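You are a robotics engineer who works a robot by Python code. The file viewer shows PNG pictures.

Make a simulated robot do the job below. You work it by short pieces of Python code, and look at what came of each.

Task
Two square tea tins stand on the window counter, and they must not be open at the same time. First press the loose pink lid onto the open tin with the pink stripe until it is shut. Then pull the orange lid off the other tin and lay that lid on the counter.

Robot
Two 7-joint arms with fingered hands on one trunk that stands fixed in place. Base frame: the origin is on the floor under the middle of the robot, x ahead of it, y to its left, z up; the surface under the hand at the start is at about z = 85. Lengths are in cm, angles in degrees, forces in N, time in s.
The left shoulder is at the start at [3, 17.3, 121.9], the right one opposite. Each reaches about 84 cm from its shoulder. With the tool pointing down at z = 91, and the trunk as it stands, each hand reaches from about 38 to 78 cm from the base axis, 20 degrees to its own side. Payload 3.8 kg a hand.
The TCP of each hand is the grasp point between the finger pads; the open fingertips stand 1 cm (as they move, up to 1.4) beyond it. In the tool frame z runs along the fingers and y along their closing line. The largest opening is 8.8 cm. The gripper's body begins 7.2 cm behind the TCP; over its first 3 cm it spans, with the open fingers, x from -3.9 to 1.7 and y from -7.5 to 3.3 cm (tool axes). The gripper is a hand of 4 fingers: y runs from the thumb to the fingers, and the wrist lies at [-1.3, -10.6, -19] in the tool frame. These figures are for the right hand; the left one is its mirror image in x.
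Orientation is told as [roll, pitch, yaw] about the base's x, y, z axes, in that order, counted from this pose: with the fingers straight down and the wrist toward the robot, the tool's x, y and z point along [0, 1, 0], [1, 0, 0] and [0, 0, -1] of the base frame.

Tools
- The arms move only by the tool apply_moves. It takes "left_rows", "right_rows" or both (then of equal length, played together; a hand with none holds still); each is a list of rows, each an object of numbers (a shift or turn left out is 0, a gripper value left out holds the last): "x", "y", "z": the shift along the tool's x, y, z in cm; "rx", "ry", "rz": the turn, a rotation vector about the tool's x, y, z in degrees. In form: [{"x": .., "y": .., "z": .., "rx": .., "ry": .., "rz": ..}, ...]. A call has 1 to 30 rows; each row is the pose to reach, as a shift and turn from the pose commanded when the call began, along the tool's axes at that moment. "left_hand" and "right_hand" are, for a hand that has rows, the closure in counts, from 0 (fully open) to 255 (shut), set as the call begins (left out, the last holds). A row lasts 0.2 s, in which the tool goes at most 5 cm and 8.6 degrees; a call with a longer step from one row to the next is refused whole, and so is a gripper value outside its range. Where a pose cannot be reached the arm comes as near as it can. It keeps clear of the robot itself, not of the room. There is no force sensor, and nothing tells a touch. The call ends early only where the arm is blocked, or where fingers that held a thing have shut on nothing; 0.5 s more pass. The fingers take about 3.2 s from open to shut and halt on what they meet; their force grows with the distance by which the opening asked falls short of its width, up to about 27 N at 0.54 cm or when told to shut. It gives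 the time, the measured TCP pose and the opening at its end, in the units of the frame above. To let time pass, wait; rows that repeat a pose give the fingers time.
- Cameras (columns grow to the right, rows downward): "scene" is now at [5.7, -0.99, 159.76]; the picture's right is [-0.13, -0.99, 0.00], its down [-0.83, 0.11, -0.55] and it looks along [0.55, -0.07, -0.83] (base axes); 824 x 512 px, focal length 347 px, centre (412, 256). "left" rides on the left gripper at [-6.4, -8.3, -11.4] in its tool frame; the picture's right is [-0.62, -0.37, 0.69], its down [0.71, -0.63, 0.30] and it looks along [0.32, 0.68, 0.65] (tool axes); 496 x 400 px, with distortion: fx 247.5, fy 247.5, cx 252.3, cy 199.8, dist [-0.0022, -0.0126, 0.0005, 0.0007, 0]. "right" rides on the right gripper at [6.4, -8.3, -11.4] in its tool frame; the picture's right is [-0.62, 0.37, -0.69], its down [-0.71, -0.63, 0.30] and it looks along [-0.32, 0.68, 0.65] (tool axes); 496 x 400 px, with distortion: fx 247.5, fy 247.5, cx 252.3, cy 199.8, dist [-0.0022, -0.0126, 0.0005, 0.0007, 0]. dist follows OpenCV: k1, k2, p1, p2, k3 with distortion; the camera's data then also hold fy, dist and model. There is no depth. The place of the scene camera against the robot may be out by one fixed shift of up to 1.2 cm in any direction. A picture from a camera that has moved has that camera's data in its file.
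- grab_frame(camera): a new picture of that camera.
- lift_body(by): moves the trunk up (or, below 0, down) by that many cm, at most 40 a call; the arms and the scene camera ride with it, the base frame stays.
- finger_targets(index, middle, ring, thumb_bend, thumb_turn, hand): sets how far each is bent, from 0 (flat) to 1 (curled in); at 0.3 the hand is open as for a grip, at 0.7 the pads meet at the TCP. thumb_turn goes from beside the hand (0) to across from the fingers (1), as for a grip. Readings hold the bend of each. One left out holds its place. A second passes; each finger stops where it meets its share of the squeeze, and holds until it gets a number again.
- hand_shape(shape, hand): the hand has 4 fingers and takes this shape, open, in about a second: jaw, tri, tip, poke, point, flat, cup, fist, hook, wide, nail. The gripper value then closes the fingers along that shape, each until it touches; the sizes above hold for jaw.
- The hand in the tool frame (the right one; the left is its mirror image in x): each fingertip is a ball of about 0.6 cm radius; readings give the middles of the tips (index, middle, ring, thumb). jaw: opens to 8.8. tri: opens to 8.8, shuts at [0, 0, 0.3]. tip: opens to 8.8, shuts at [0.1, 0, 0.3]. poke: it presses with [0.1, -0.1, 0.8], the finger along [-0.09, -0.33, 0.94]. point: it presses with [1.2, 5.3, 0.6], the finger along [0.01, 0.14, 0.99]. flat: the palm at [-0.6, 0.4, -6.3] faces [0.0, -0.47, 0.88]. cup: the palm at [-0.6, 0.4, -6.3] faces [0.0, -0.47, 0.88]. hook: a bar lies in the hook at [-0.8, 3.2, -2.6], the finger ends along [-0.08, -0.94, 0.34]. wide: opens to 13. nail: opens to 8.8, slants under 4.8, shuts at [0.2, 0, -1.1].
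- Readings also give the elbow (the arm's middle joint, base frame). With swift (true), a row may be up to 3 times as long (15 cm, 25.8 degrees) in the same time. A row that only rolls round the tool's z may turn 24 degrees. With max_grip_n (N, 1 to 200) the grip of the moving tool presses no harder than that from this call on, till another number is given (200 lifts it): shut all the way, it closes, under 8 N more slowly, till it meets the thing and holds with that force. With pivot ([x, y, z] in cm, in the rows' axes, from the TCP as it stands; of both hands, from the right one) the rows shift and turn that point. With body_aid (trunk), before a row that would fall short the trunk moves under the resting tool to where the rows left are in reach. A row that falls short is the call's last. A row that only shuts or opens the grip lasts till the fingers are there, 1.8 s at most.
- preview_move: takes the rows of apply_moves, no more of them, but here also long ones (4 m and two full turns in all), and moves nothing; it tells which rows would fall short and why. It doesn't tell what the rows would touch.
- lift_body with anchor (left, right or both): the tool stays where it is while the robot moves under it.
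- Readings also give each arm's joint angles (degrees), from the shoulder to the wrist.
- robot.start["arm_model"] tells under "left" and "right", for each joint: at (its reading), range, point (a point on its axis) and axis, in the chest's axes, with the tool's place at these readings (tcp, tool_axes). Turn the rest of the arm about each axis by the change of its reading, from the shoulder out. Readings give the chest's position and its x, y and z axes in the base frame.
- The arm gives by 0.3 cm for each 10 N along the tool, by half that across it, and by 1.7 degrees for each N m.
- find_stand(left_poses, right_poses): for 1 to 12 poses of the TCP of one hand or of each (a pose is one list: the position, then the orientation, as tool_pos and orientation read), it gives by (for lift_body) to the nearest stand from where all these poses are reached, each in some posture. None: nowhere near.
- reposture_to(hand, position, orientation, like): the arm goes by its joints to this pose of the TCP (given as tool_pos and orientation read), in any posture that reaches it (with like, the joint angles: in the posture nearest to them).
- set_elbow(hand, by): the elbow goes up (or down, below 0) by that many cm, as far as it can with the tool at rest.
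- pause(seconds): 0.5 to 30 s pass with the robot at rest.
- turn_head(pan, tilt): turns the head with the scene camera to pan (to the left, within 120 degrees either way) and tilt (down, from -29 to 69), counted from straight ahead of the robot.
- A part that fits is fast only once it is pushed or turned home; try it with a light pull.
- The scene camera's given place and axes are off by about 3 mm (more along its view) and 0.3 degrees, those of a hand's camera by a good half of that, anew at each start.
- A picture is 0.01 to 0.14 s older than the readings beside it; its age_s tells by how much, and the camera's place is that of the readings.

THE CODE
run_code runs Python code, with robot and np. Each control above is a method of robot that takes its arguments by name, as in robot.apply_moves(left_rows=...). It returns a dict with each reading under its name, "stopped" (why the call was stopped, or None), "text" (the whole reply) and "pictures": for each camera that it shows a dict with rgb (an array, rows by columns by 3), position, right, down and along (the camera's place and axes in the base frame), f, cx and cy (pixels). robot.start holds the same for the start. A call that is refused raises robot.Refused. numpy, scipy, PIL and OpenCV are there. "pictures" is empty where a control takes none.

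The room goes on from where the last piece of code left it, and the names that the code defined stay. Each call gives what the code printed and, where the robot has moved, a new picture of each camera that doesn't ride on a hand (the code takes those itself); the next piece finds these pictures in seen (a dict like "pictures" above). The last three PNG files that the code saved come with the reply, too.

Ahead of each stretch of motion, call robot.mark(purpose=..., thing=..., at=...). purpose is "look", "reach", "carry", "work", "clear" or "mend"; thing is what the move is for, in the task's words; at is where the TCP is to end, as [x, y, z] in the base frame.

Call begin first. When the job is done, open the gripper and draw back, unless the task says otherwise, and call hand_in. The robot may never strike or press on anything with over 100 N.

Request:
begin()

```text
The code runs in /workdir/runs/start0.
t: 0.0
left_tool_pos: [46.92, 36.51, 118.76]
left_orientation: [0.0, -0.1, 0.1]
left_finger_gap: 8.75
left_shape: jaw
left_bend: [0.3, 0.3, 0.3, 0.3, 0.97]
left_fingertips: [[-0.44, 4.92, 0.2], [0.9, 5.08, 0.33], [2.31, 4.98, 0.01], [0.04, -5.01, 0.15]]
left_joint angles: [21.2, 7.3, -1.2, 108.2, -3.3, 23.1, -26.5]
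left_elbow: [10.14, 31.08, 150.64]
right_tool_pos: [58.3, -11.96, 113.04]
right_orientation: [0.0, 0.0, 0.1]
right_finger_gap: 8.75
right_shape: jaw
right_bend: [0.3, 0.3, 0.3, 0.3, 0.97]
right_fingertips: [[0.52, 4.92, 0.21], [-0.9, 5.01, 0.28], [-2.32, 4.98, 0.07], [0.0, -5.03, 0.08]]
right_joint angles: [-32.7, 36.9, -32.3, 98.4, -17.1, 14.9, 20.3]
right_elbow: [22.26, -15.98, 147.94]
trunk travel left (down, up): [-22.6, 36.4]
chest position: [-0.01, 0.05, 121.85]
chest axes: [[1.0, 0.0004, -0.0003], [-0.0004, 1.0, -0.0001], [0.0003, 0.0001, 1.0]]
head pan, tilt: [-7.5, 56.5]
at 0 s; pictures: scene
```

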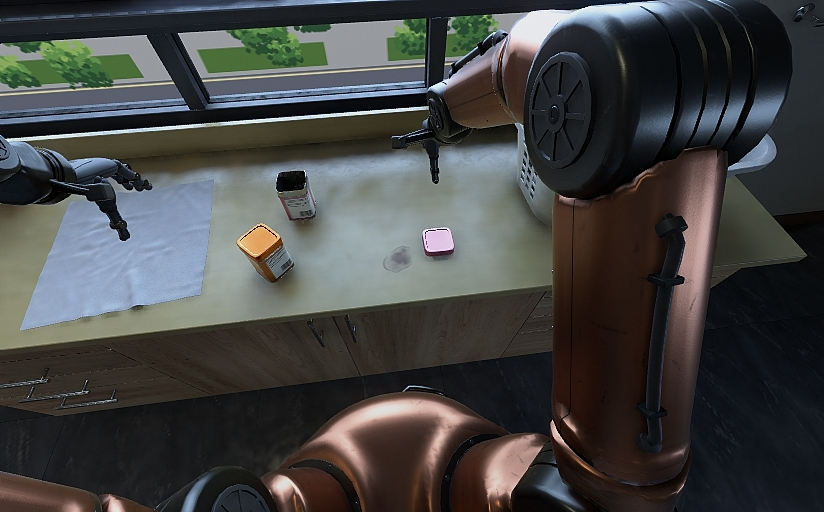

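```python
from PIL import Image
import cv2, json
print({k:v for k,v in robot.start.items() if k not in ('pictures','text')})
P={}
for c in ['scene','left','right']:
    r=robot.grab_frame(camera=c)
    p=r['pictures'][c]; P[c]=p
    print(c,{k:v for k,v in p.items() if k!='rgb'})
Image.fromarray(P['left']['rgb']).resize((992,800),Image.LANCZOS).save('left0.png')
Image.fromarray(P['right']['rgb']).resize((992,800),Image.LANCZOS).save('right0.png')
Image.fromarray(P['scene']['rgb']).crop((220,150,480,300)).resize((1560,900),Image.BICUBIC).save('sc0.png')
```

```text
{'stopped': None, 't': 0.0, 'left_tool_pos': [46.92, 36.51, 118.76], 'left_orientation': [0.0, -0.1, 0.1], 'left_finger_gap': 8.75, 'left_shape': 'jaw', 'left_bend': [0.3, 0.3, 0.3, 0.3, 0.97], 'left_fingertips': [[-0.44, 4.92, 0.2], [0.9, 5.08, 0.33], [2.31, 4.98, 0.01], [0.04, -5.01, 0.15]], 'left_joint angles': [21.2, 7.3, -1.2, 108.2, -3.3, 23.1, -26.5], 'left_elbow': [10.14, 31.08, 150.64], 'right_tool_pos': [58.3, -11.96, 113.04], 'right_orientation': [0.0, 0.0, 0.1], 'right_finger_gap': 8.75, 'right_shape': 'jaw', 'right_bend': [0.3, 0.3, 0.3, 0.3, 0.97], 'right_fingertips': [[0.52, 4.92, 0.21], [-0.9, 5.01, 0.28], [-2.32, 4.98, 0.07], [0.0, -5.03, 0.08]], 'right_joint angles': [-32.7, 36.9, -32.3, 98.4, -17.1, 14.9, 20.3], 'right_elbow': [22.26, -15.98, 147.94], 'trunk travel left (down, up)': [-22.6, 36.4], 'chest position': [-0.01, 0.05, 121.85], 'chest axes': [[1.0, 0.0004, -0.0003], [-0.0004, 1.0, -0.0001], [0.0003, 0.0001, 1.0]], 'head pan, tilt': [-7.5, 56.5], 'arm_model': {'left': {'at': [21.23, 7.34, -1.15, 108.2, -3.28, 23.11, -26.54], 'range': [[-129.0, 129.0], [-84.0, 118.0], [-147.0, 147.0], [2.0, 147.0], [-164.0, 164.0], [-115.0, 115.0], [-172.0, 172.0]], 'point': [[2.97, 11.91, -14.83], [2.97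, 17.33, 0.03], [4.12, 21.04, 8.89], [10.05, 30.8, 28.67], [19.41, 34.11, 26.5], [36.29, 37.67, 15.92], [40.51, 37.68, 10.33]], 'axis': [[-0.0003, 0.3428, 0.9394], [-0.3621, 0.8756, -0.3196], [-0.1188, -0.3835, -0.9159], [-0.3806, 0.8695, -0.3147], [-0.8341, -0.1758, 0.5229], [-0.3572, 0.8945, -0.2689], [-0.6021, -0.0004, 0.7984]], 'slides': [False, False, False, False, False, False, False], 'tcp': [46.89, 36.42, -3.05], 'tool_axes': [[-0.0004, 1.0, 0.0001], [1.0, 0.0004, 0.0004], [0.0004, 0.0001, -1.0]]}, 'right': {'at': [-32.72, 36.9, -32.33, 98.43, -17.1, 14.89, 20.26], 'range': [[-129.0, 129.0], [-84.0, 118.0], [-147.0, 147.0], [2.0, 147.0], [-164.0, 164.0], [-115.0, 115.0], [-172.0, 172.0]], 'point': [[2.97, -11.93, -14.83], [2.97, -17.35, 0.03], [7.85, -17.06, 8.37], [22.29, -16.03, 26.04], [31.88, -15.03, 22.85], [47.56, -13.23, 10.17], [51.77, -13.23, 4.58]], 'axis': [[0.0003, 0.343, -0.9394], [-0.5406, 0.7903, 0.2884], [0.5049, 0.0305, 0.8627], [-0.0969, 0.9951, 0.0215], [0.7745, 0.0889, -0.6263], [-0.2764, 0.9381, -0.2087], [0.6022, -0.0001, -0.7983]], 'slides': [False, False, False, False, False, False, False], 'tcp': [58.16, -11.97, -8.8], 'tool_axes': [[0.0, 1.0, -0.0002], [1.0, 0.0, 0.0005], [0.0005, -0.0001, -1.0]]}}}
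scene {'position': array([  5.7 ,  -0.99, 159.76]), 'right': array([-1.299e-01, -9.915e-01,  1.000e-04]), 'down': array([-0.8265,  0.1082, -0.5524]), 'along': array([ 0.5477, -0.0718, -0.8336]), 'f': 347.2, 'cx': 412.0, 'cy': 256.0, 'age_s': 0.099}
left {'position': array([ 38.54,  30.09, 130.15]), 'right': array([-0.3676, -0.6207, -0.6926]), 'down': array([-0.6306,  0.7137, -0.305 ]), 'along': array([ 0.6836,  0.3246, -0.6537]), 'f': 247.5, 'cx': 252.3, 'cy': 199.8, 'fy': 247.5, 'dist': array([-0.0022, -0.0126,  0.0005,  0.0007,  0.    ]), 'model': 'radial', 'age_s': 0.1}
right {'position': array([ 49.82,  -5.43, 124.45]), 'right': array([ 0.3678, -0.6189,  0.6941]), 'down': array([-0.63  , -0.7148, -0.3035]), 'along': array([ 0.6839, -0.3257, -0.6529]), 'f': 247.5, 'cx': 252.3, 'cy': 199.8, 'fy': 247.5, 'dist': array([-0.0022, -0.0126,  0.0005,  0.0007,  0.    ]), 'model': 'radial', 'age_s': 0.086}
at 0 s; pictures: left0.png, right0.png, sc0.png
```

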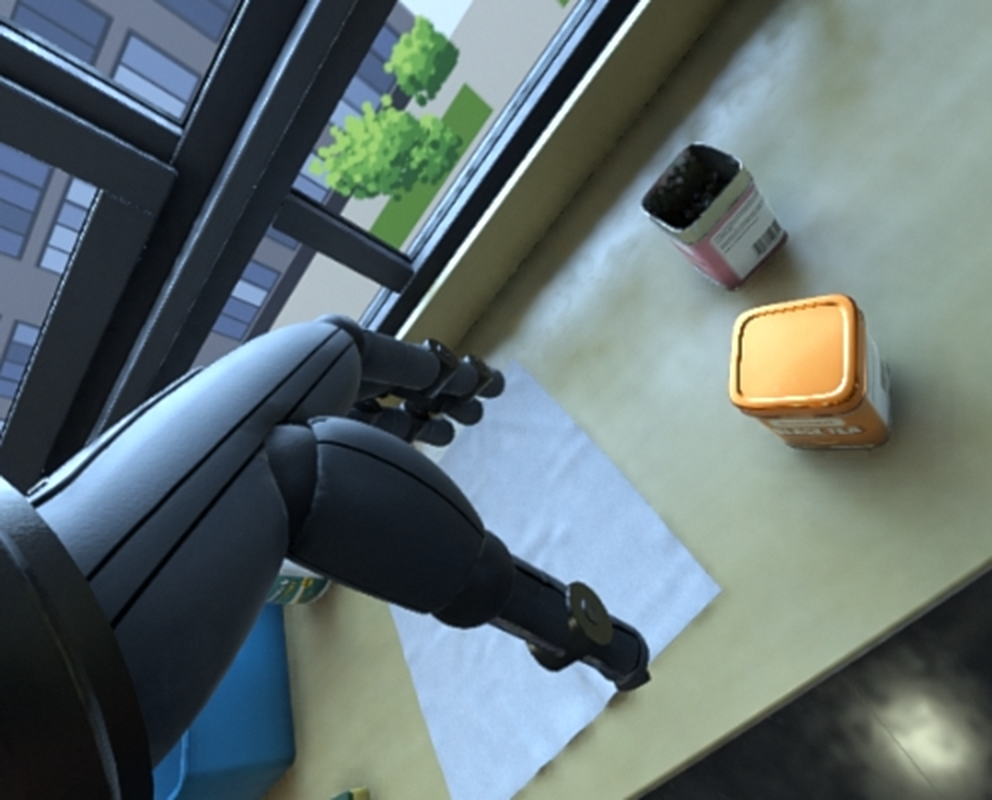

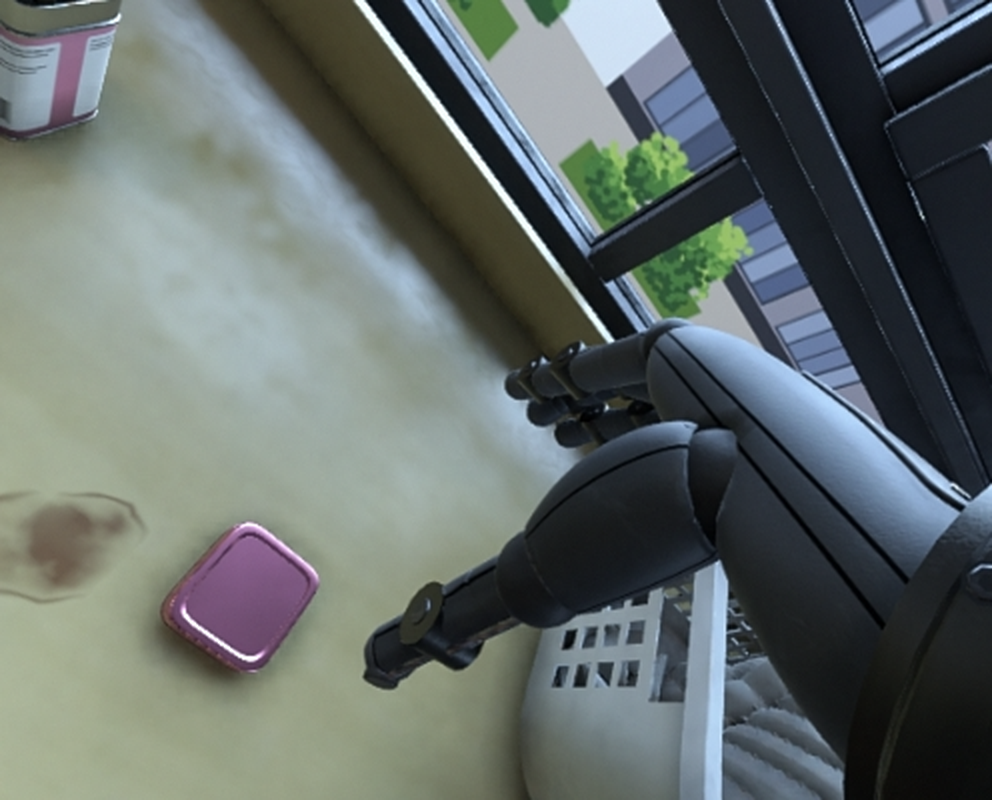

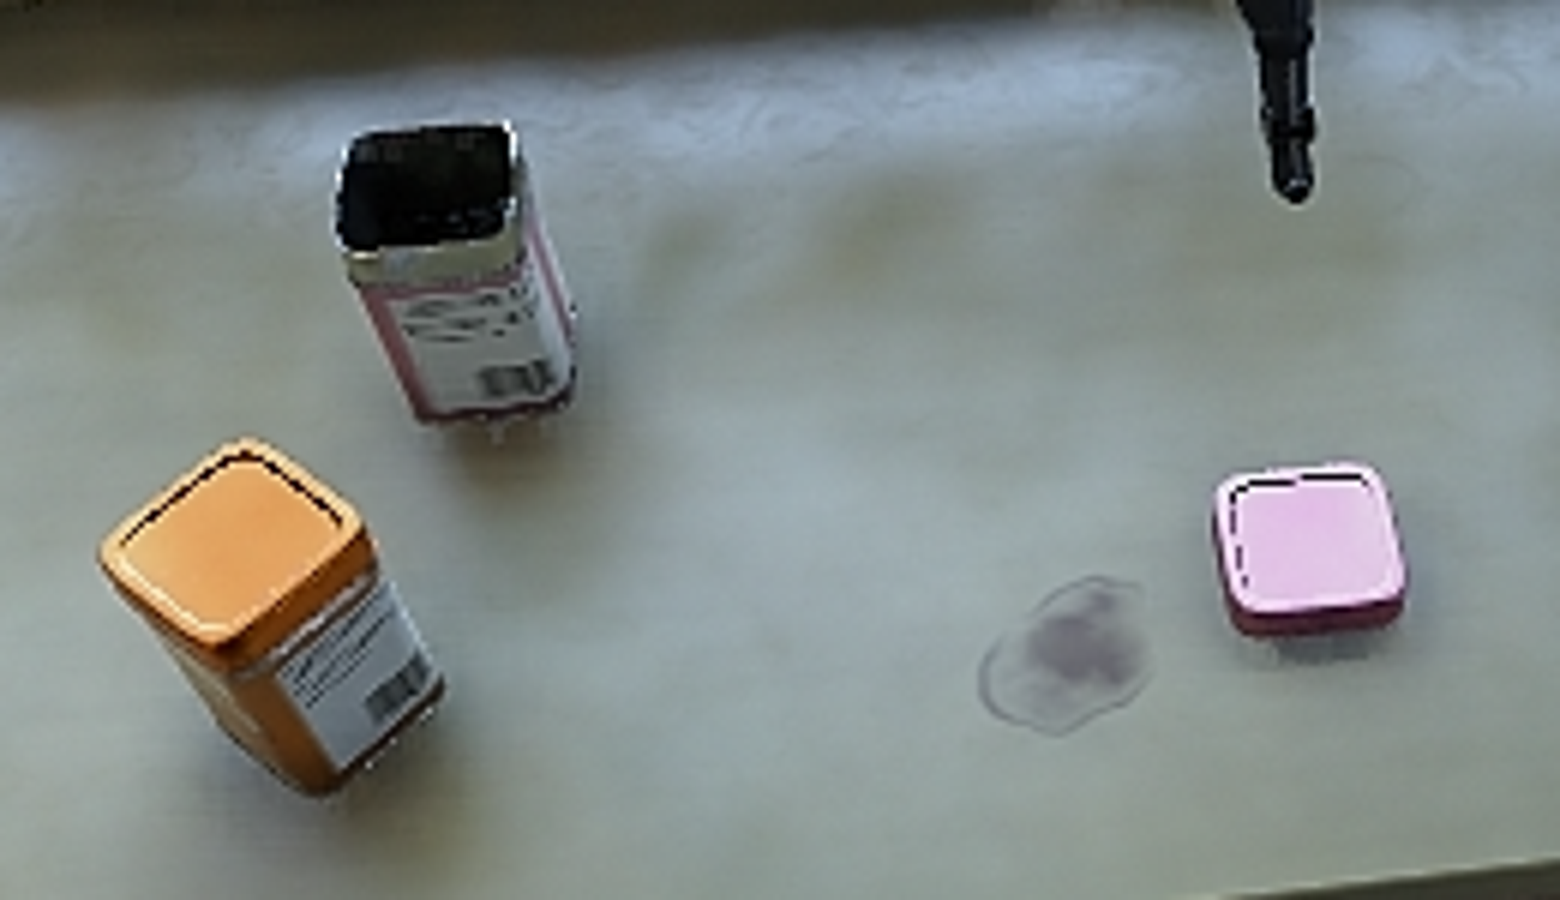

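```python
from scipy.spatial.transform import Rotation as Rot
from scipy.optimize import least_squares
def proj(p,X):
    X=np.atleast_2d(np.array(X,float))-p['position']
    x=X@p['right'];y=X@p['down'];z=X@p['along']
    x=x/z;y=y/z
    if 'dist' in p:
        k1,k2,p1,p2,k3=p['dist'];r2=x*x+y*y
        s=1+k1*r2+k2*r2*r2+k3*r2**3
        x,y=x*s+2*p1*x*y+p2*(r2+2*x*x), y*s+p1*(r2+2*y*y)+2*p2*x*y
    return np.stack([p['cx']+p['f']*x,p['cy']+p.get('fy',p['f'])*y],1)
def ray(p,uv):
    x=(uv[0]-p['cx'])/p['f'];y=(uv[1]-p['cy'])/p.get('fy',p['f'])
    if 'dist' in p:
        K=np.array([[p['f'],0,p['cx']],[0,p['fy'],p['cy']],[0,0,1]])
        x,y=cv2.undistortPoints(np.array([[uv]],float),K,np.array(p['dist']))[0,0]
    d=p['along']+x*p['right']+y*p['down']
    return d/np.linalg.norm(d)
def onz(p,uv,z):
    d=ray(p,uv);return p['position']+d*(z-p['position'][2])/d[2]
def tri(obs):
    A=np.zeros((3,3));b=np.zeros(3)
    for p,uv in obs:
        d=ray(p,uv);M=np.eye(3)-np.outer(d,d);A+=M;b+=M@p['position']
    X=np.linalg.solve(A,b)
    return X,[float(np.linalg.norm(np.cross(X-p['position'],ray(p,uv)))) for p,uv in obs]
def grab(c,n=4):
    ims=[]
    for i in range(n):
        p=robot.grab_frame(camera=c)['pictures'][c]; ims.append(p['rgb'].astype(float))
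    p=dict(p); p['rgb']=np.clip(np.mean(ims,0)+.5,0,255).astype(np.uint8); return p
def zoom(p,box,s,name,curves=(),gamma=1.0,grid=10):
    x0,y0,x1,y1=box
    im=np.array(Image.fromarray(p['rgb']).crop(box).resize(((x1-x0)*s,(y1-y0)*s),Image.BICUBIC))
    im=(255*(im/255.)**gamma).astype(np.uint8)
    # continuous coordinates: pixel i covers [i,i+1)
    if grid:
        for x in range((x0//grid+1)*grid,x1,grid):
            cv2.line(im,((x-x0)*s,0),((x-x0)*s,8),(255,255,0),1);cv2.putText(im,str(x),((x-x0)*s-12,22),0,0.4,(255,255,0),1)
        for y in range((y0//grid+1)*grid,y1,grid):
            cv2.line(im,(0,(y-y0)*s),(8,(y-y0)*s),(255,255,0),1);cv2.putText(im,str(y),(10,(y-y0)*s+4),0,0.4,(255,255,0),1)
    for X,col in curves:
        uv=(proj(p,X)-[x0,y0])*s
        if len(uv)==1: cv2.circle(im,tuple(int(round(v)) for v in uv[0]),4,col,1)
        else: cv2.polylines(im,[np.round(uv*16).astype(np.int32)],True,col,1,cv2.LINE_AA,4)
    if name: Image.fromarray(im).save(name)
    return im
for c in P: P[c]=grab(c)
zoom(P['left'],(310,60,460,240),7,'a.png',gamma=.8)
zoom(P['right'],(70,250,170,345),10,'b.png',gamma=.8)
zoom(P['right'],(0,0,80,80),10,'c.png',gamma=.8)
S=P['scene'];L=P['left'];R=P['right']
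print('orange lid',tri([(S,(220+237/6,150+540/6)),(L,(795/2,352/2))]))
print('pink rim',tri([(S,(220+428/6,150+188/6)),(L,(695/2,187/2))]))
print('pink lid',tri([(S,(220+1310/6,150+536/6)),(R,(245/2,595/2))]))
```

```text
orange lid (array([55.26692414, 26.650193  , 97.47518656]), [0.02148629097245798, 0.021486290972463927])
pink rim (array([72.7719439 , 20.78780947, 97.24422463]), [0.21745074688166321, 0.21745074688164243])
pink lid (array([ 57.72239002, -14.7068754 ,  87.06315563]), [0.0080202162678973, 0.008020216267894422])
at 0 s; pictures: a.png, b.png, c.png
```

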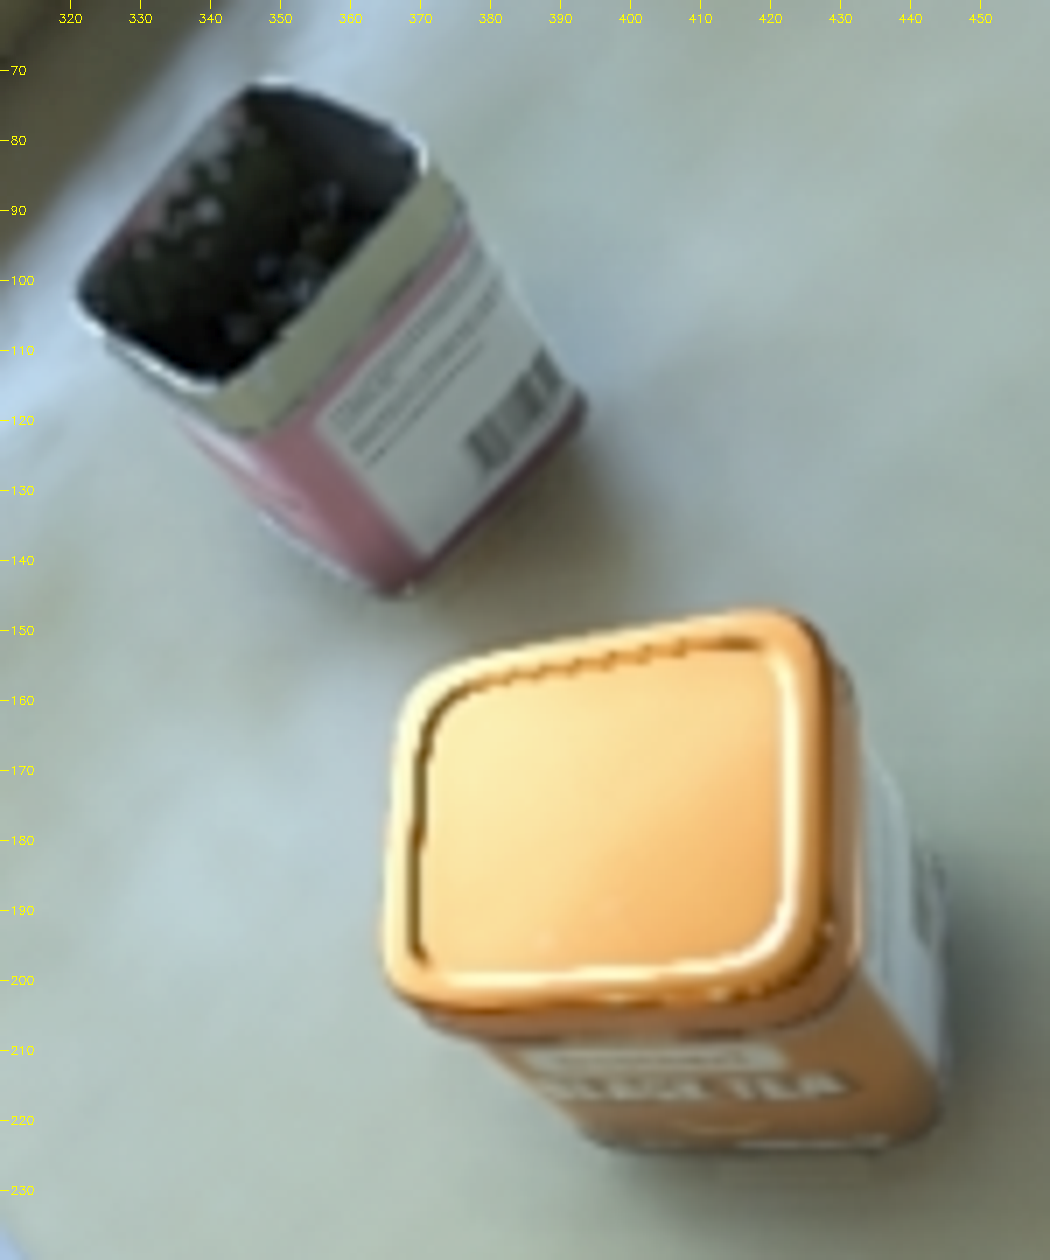

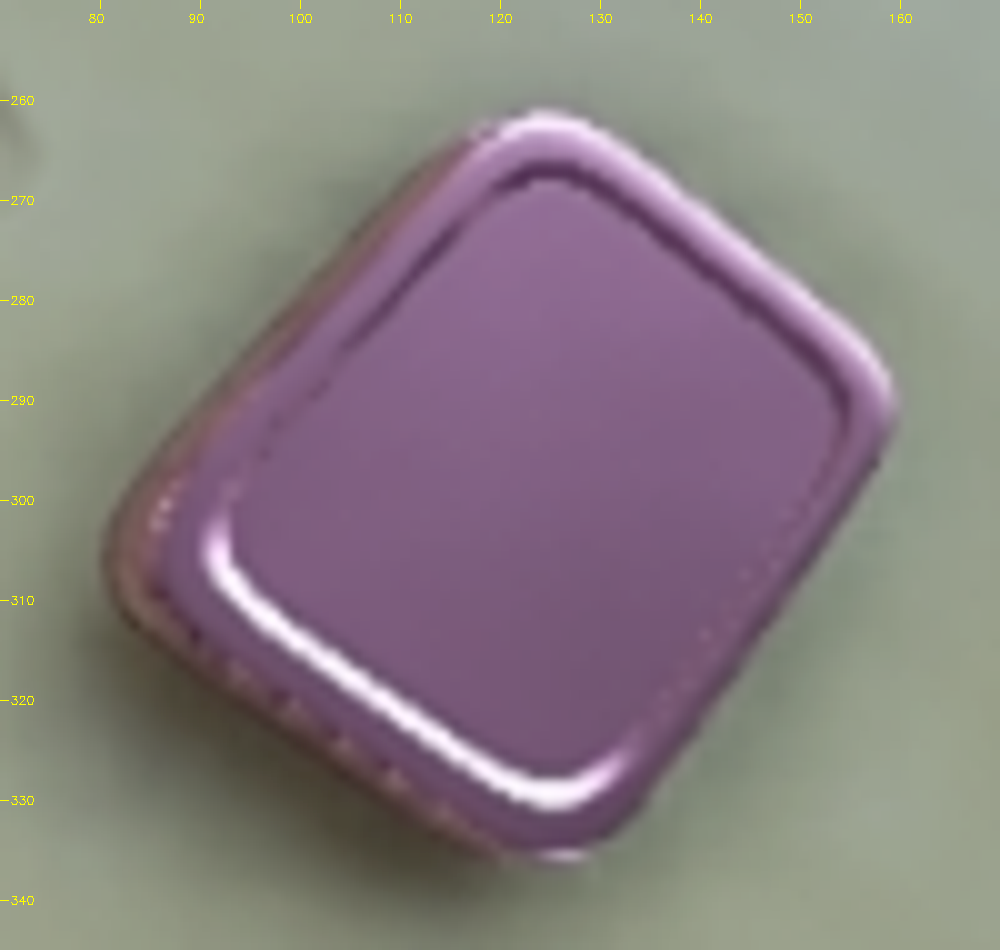

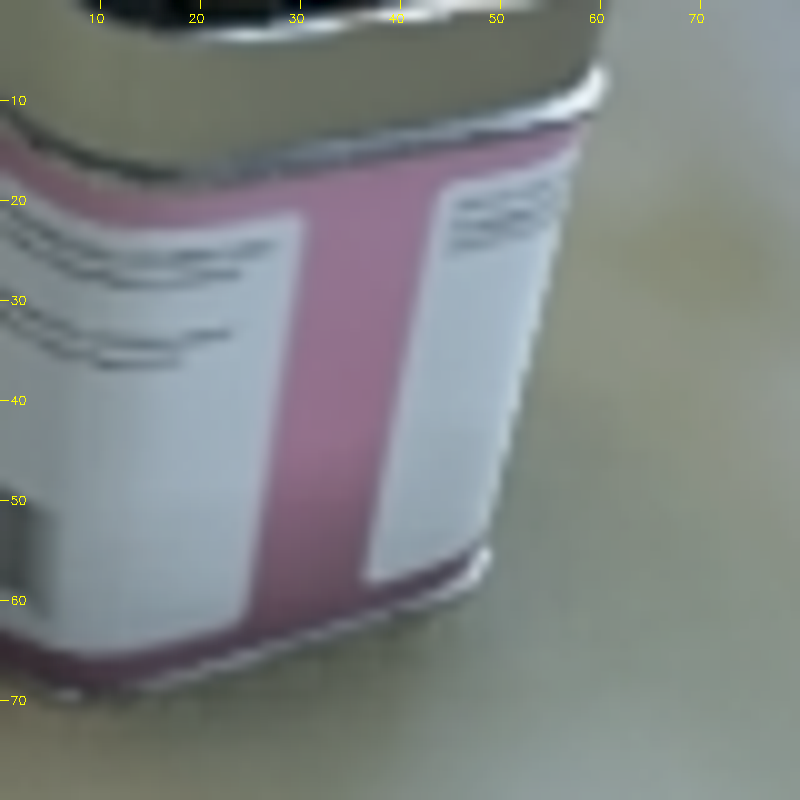

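```python
def rsq(cx,cy,z,w,yaw,r=1.3,n=8):
    pts=[];h=w/2-r
    for k,(sx,sy) in enumerate([(1,1),(-1,1),(-1,-1),(1,-1)]):
        for a in np.linspace(k*90,k*90+90,n):
            pts.append([sx*h+r*np.cos(np.radians(a)),sy*h+r*np.sin(np.radians(a))])
    pts=np.array(pts);c,s=np.cos(np.radians(yaw)),np.sin(np.radians(yaw))
    pts=pts@np.array([[c,s],[-s,c]])+[cx,cy]
    return np.c_[pts,np.full(len(pts),z)]
def sd(X,cx,cy,w,yaw,r):
    c,s=np.cos(np.radians(yaw)),np.sin(np.radians(yaw))
    q=(X[:,:2]-[cx,cy])@np.array([[c,-s],[s,c]])
    q=np.abs(q)-(w/2-r)
    return np.linalg.norm(np.maximum(q,0),axis=1)+np.minimum(q.max(1),0)-r
def fit1(p,uvs,z,x0):
    X=np.array([onz(p,uv,z) for uv in uvs])
    s=least_squares(lambda v:sd(X,*v),x0)
    return np.round(s.x,2),round(float(np.std(s.fun)),3)
def Z(pts,x0,y0,s): return [(x0+a/s,y0+b/s) for a,b in pts]
pl_R=Z([(548,110),(600,127),(700,205),(800,285),(865,340),(897,400),(880,460),(800,582),(720,695),(640,805),(565,858),(500,842),(400,778),(300,712),(200,640),(160,560),(185,485),(280,365),(380,245),(480,142)],70,250,10)
print('pink lid R',fit1(R,pl_R,87.0,[57.7,-14.7,7.5,-5,1.3]))
pl_S=Z([(1240,470),(1300,464),(1360,463),(1388,490),(1398,540),(1406,580),(1385,602),(1320,608),(1250,612),(1224,590),(1217,540),(1215,495)],220,150,6)
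print('pink lid S',fit1(S,pl_S,87.0,[57.7,-14.7,7.5,-5,1.3]))
ol_L=Z([(760,607),(650,622),(550,640),(450,660),(402,710),(390,800),(383,900),(385,970),(430,1005),(550,1005),(700,1002),(790,985),(830,920),(832,800),(830,680),(808,625)],310,60,7)
print('or lid L',fit1(L,ol_L,97.4,[55.3,26.6,7.5,30,1.3]))
ol_S=Z([(243,437),(190,470),(130,517),(100,555),(130,595),(180,635),(215,647),(270,610),(330,562),(363,522),(330,485),(280,452)],220,150,6)
print('or lid S',fit1(S,ol_S,97.4,[55.3,26.6,7.5,30,1.3]))
pt_L=Z([(270,80),(330,95),(390,122),(424,155),(405,198),(350,258),(290,325),(245,372),(205,388),(150,362),(100,330),(75,295),(100,245),(170,163),(230,97)],310,60,7)
print('pink tin L',fit1(L,pt_L,97.2,[72.8,20.8,7.2,-5,1.3]))
pt_S=Z([(370,130),(430,125),(495,121),(517,145),(515,190),(510,225),(480,242),(420,248),(365,254),(337,228),(338,185),(345,150)],220,150,6)
print('pink tin S',fit1(S,pt_S,97.2,[72.8,20.8,7.2,-5,1.3]))
```

```text
pink lid R (array([ 58.02, -15.06,   7.46,   0.56,   1.36]), 0.05)
pink lid S (array([ 57.81, -14.61,   7.74,  -2.43,   1.59]), 0.048)
or lid L (array([55.59, 26.85,  7.42, 44.21,  1.46]), 0.031)
or lid S (array([55.41, 26.93,  7.61, 45.07,  1.39]), 0.063)
pink tin L (array([73.31, 21.02,  7.08,  0.09,  1.47]), 0.034)
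pink tin S (array([73.33, 20.88,  7.32,  0.52,  1.45]), 0.045)
at 0 s; pictures: none, as the robot has not moved
```

```python
G=(0,255,0);Rr=(255,0,0);B=(0,200,255)
cur=[(rsq(73.3,21.0,97.2,7.05,0,1.4),G),(rsq(73.3,21.0,95.4,7.3,0,1.4),B),(rsq(73.3,21.0,85,7.2,0,1.4),Rr),
(rsq(55.6,26.85,97.4,7.42,44.2,1.46),G),(rsq(55.6,26.85,95.4,7.42,44.2,1.46),B),(rsq(55.6,26.85,85,7.2,44.2,1.4),Rr),
(rsq(58.02,-15.06,87,7.46,0,1.4),G),(rsq(58.02,-15.06,85,7.46,0,1.4),Rr)]
zoom(L,(310,60,460,240),7,'a.png',cur,gamma=.8)
a=zoom(R,(70,250,170,345),8,None,cur,gamma=.8);b=zoom(R,(0,0,80,95),8,None,cur,gamma=.8)
Image.fromarray(np.hstack([a,b])).save('b.png')
zoom(S,(225,160,470,290),7,'c.png',cur,gamma=.8)
```

```text
at 0 s; pictures: a.png, b.png, c.png
```

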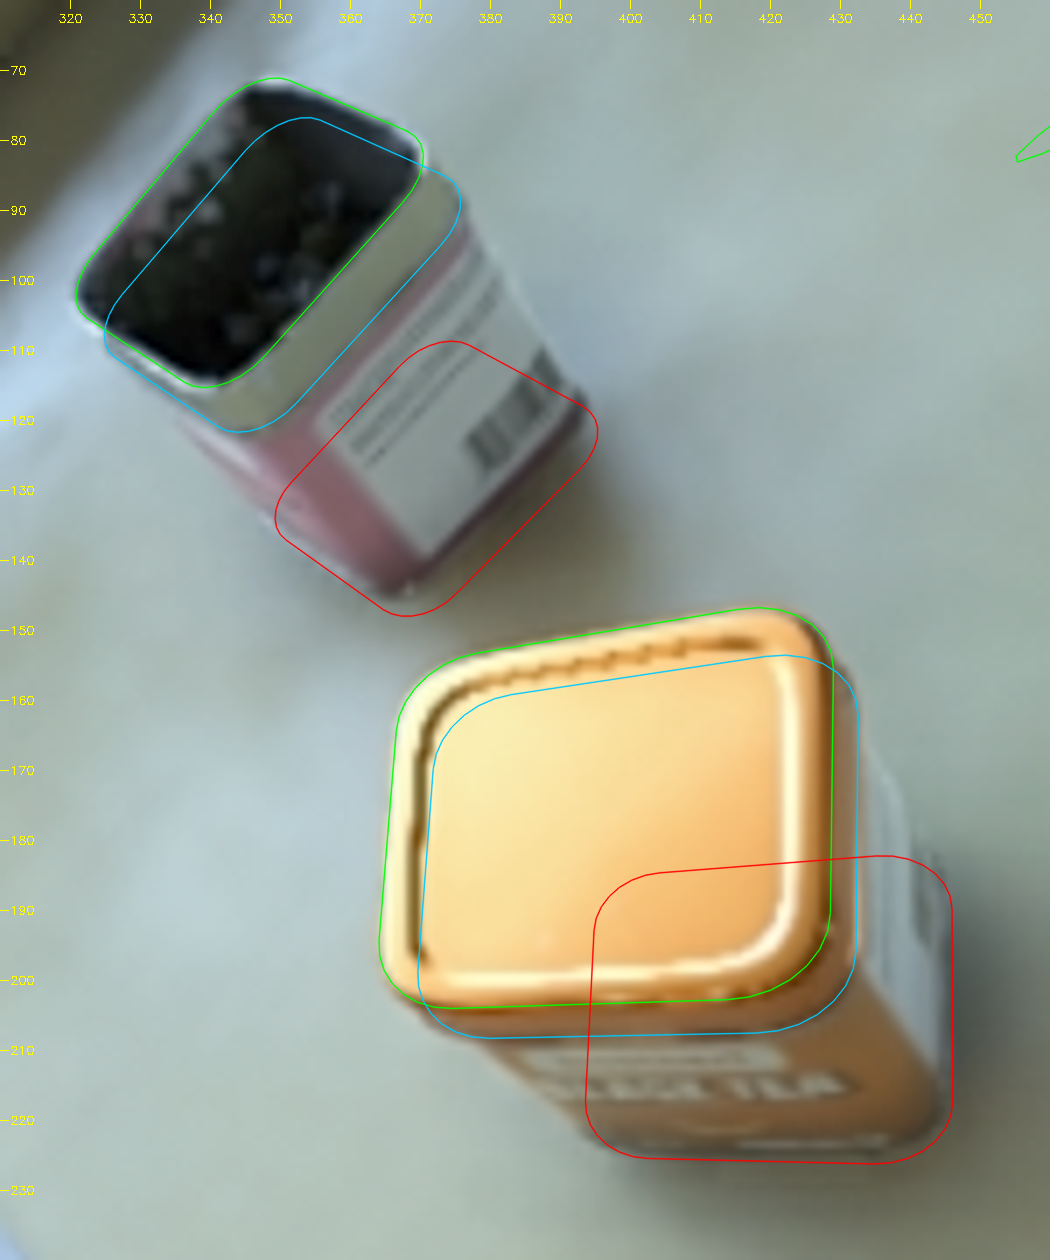

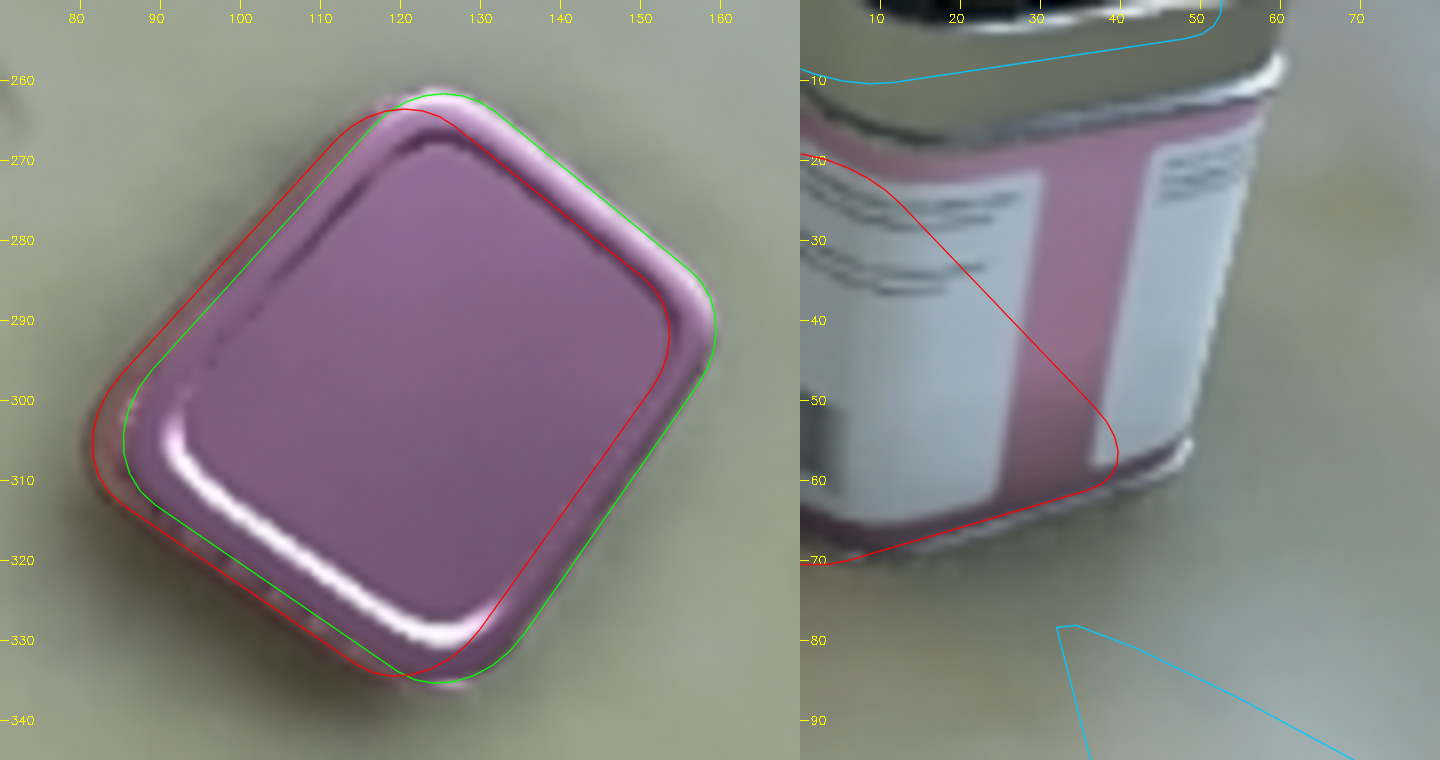

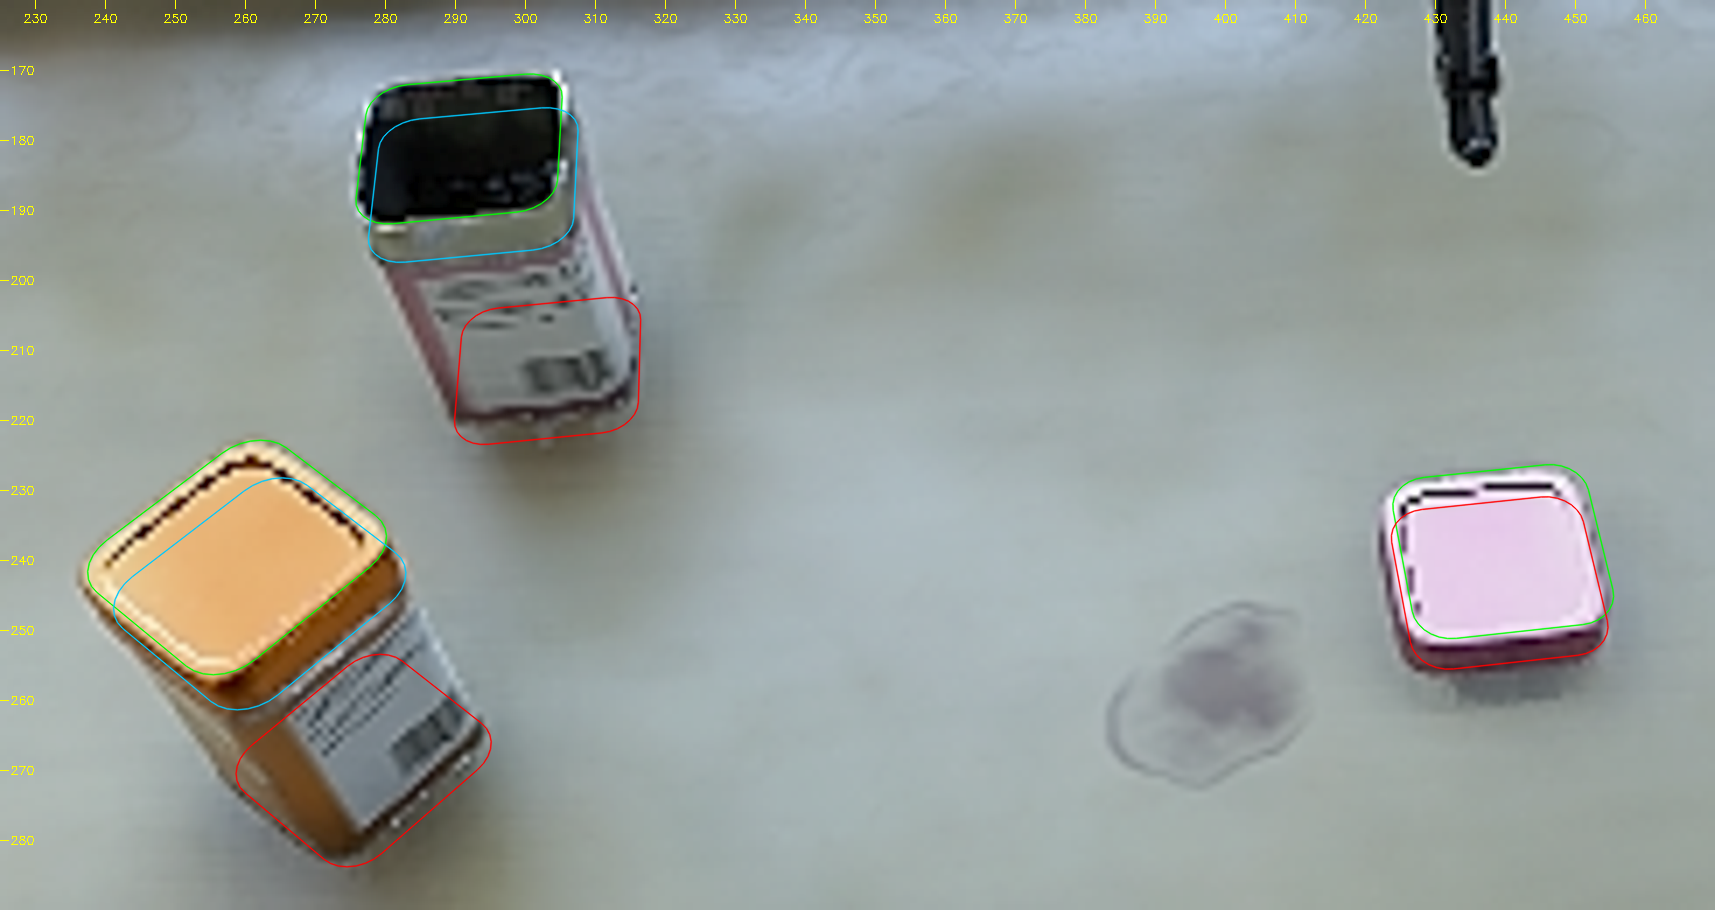

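```python
def pdist(uv,poly):
    a=poly;b=np.roll(poly,-1,0);d=b-a
    t=np.clip(((uv[:,None]-a)*d).sum(-1)/((d*d).sum(-1)+1e-12),0,1)
    v=uv[:,None]-(a+t[...,None]*d);n=np.linalg.norm(v,axis=-1);i=n.argmin(1);k=np.arange(len(uv))
    return n[k,i]*np.sign(d[i,0]*v[k,i,1]-d[i,1]*v[k,i,0])
def adj(p,v):
    q=dict(p);M=np.array([p['right'],p['down'],p['along']]).T
    q['position']=p['position']+M@v[:3]
    M2=M@Rot.from_rotvec(np.radians(v[3:])).as_matrix()
    q['right'],q['down'],q['along']=M2.T
    return q
def Rm(o): 
    return Rot.from_euler('xyz',o,degrees=True).as_matrix()@np.array([[0,1,0],[1,0,0],[0,0,-1.]]).T
st=robot.start
tips={h:np.array(st[h+'_tool_pos'])+np.array(st[h+'_fingertips'])@Rm(st[h+'_orientation']).T for h in ['left','right']}
cur=[(t[None],G) for h in tips for t in tips[h]]
a=zoom(S,(90,160,230,310),6,None,cur,gamma=.6);b=zoom(S,(370,100,470,250),6,None,cur,gamma=.6)
Image.fromarray(np.hstack([a,b])).save('a.png')
zoom(L,(190,160,380,370),5,'b.png',cur,gamma=.6)
zoom(R,(0,160,310,370),5,'c.png',cur,gamma=.6)
```

```text
at 0 s; pictures: a.png, b.png, c.png
```

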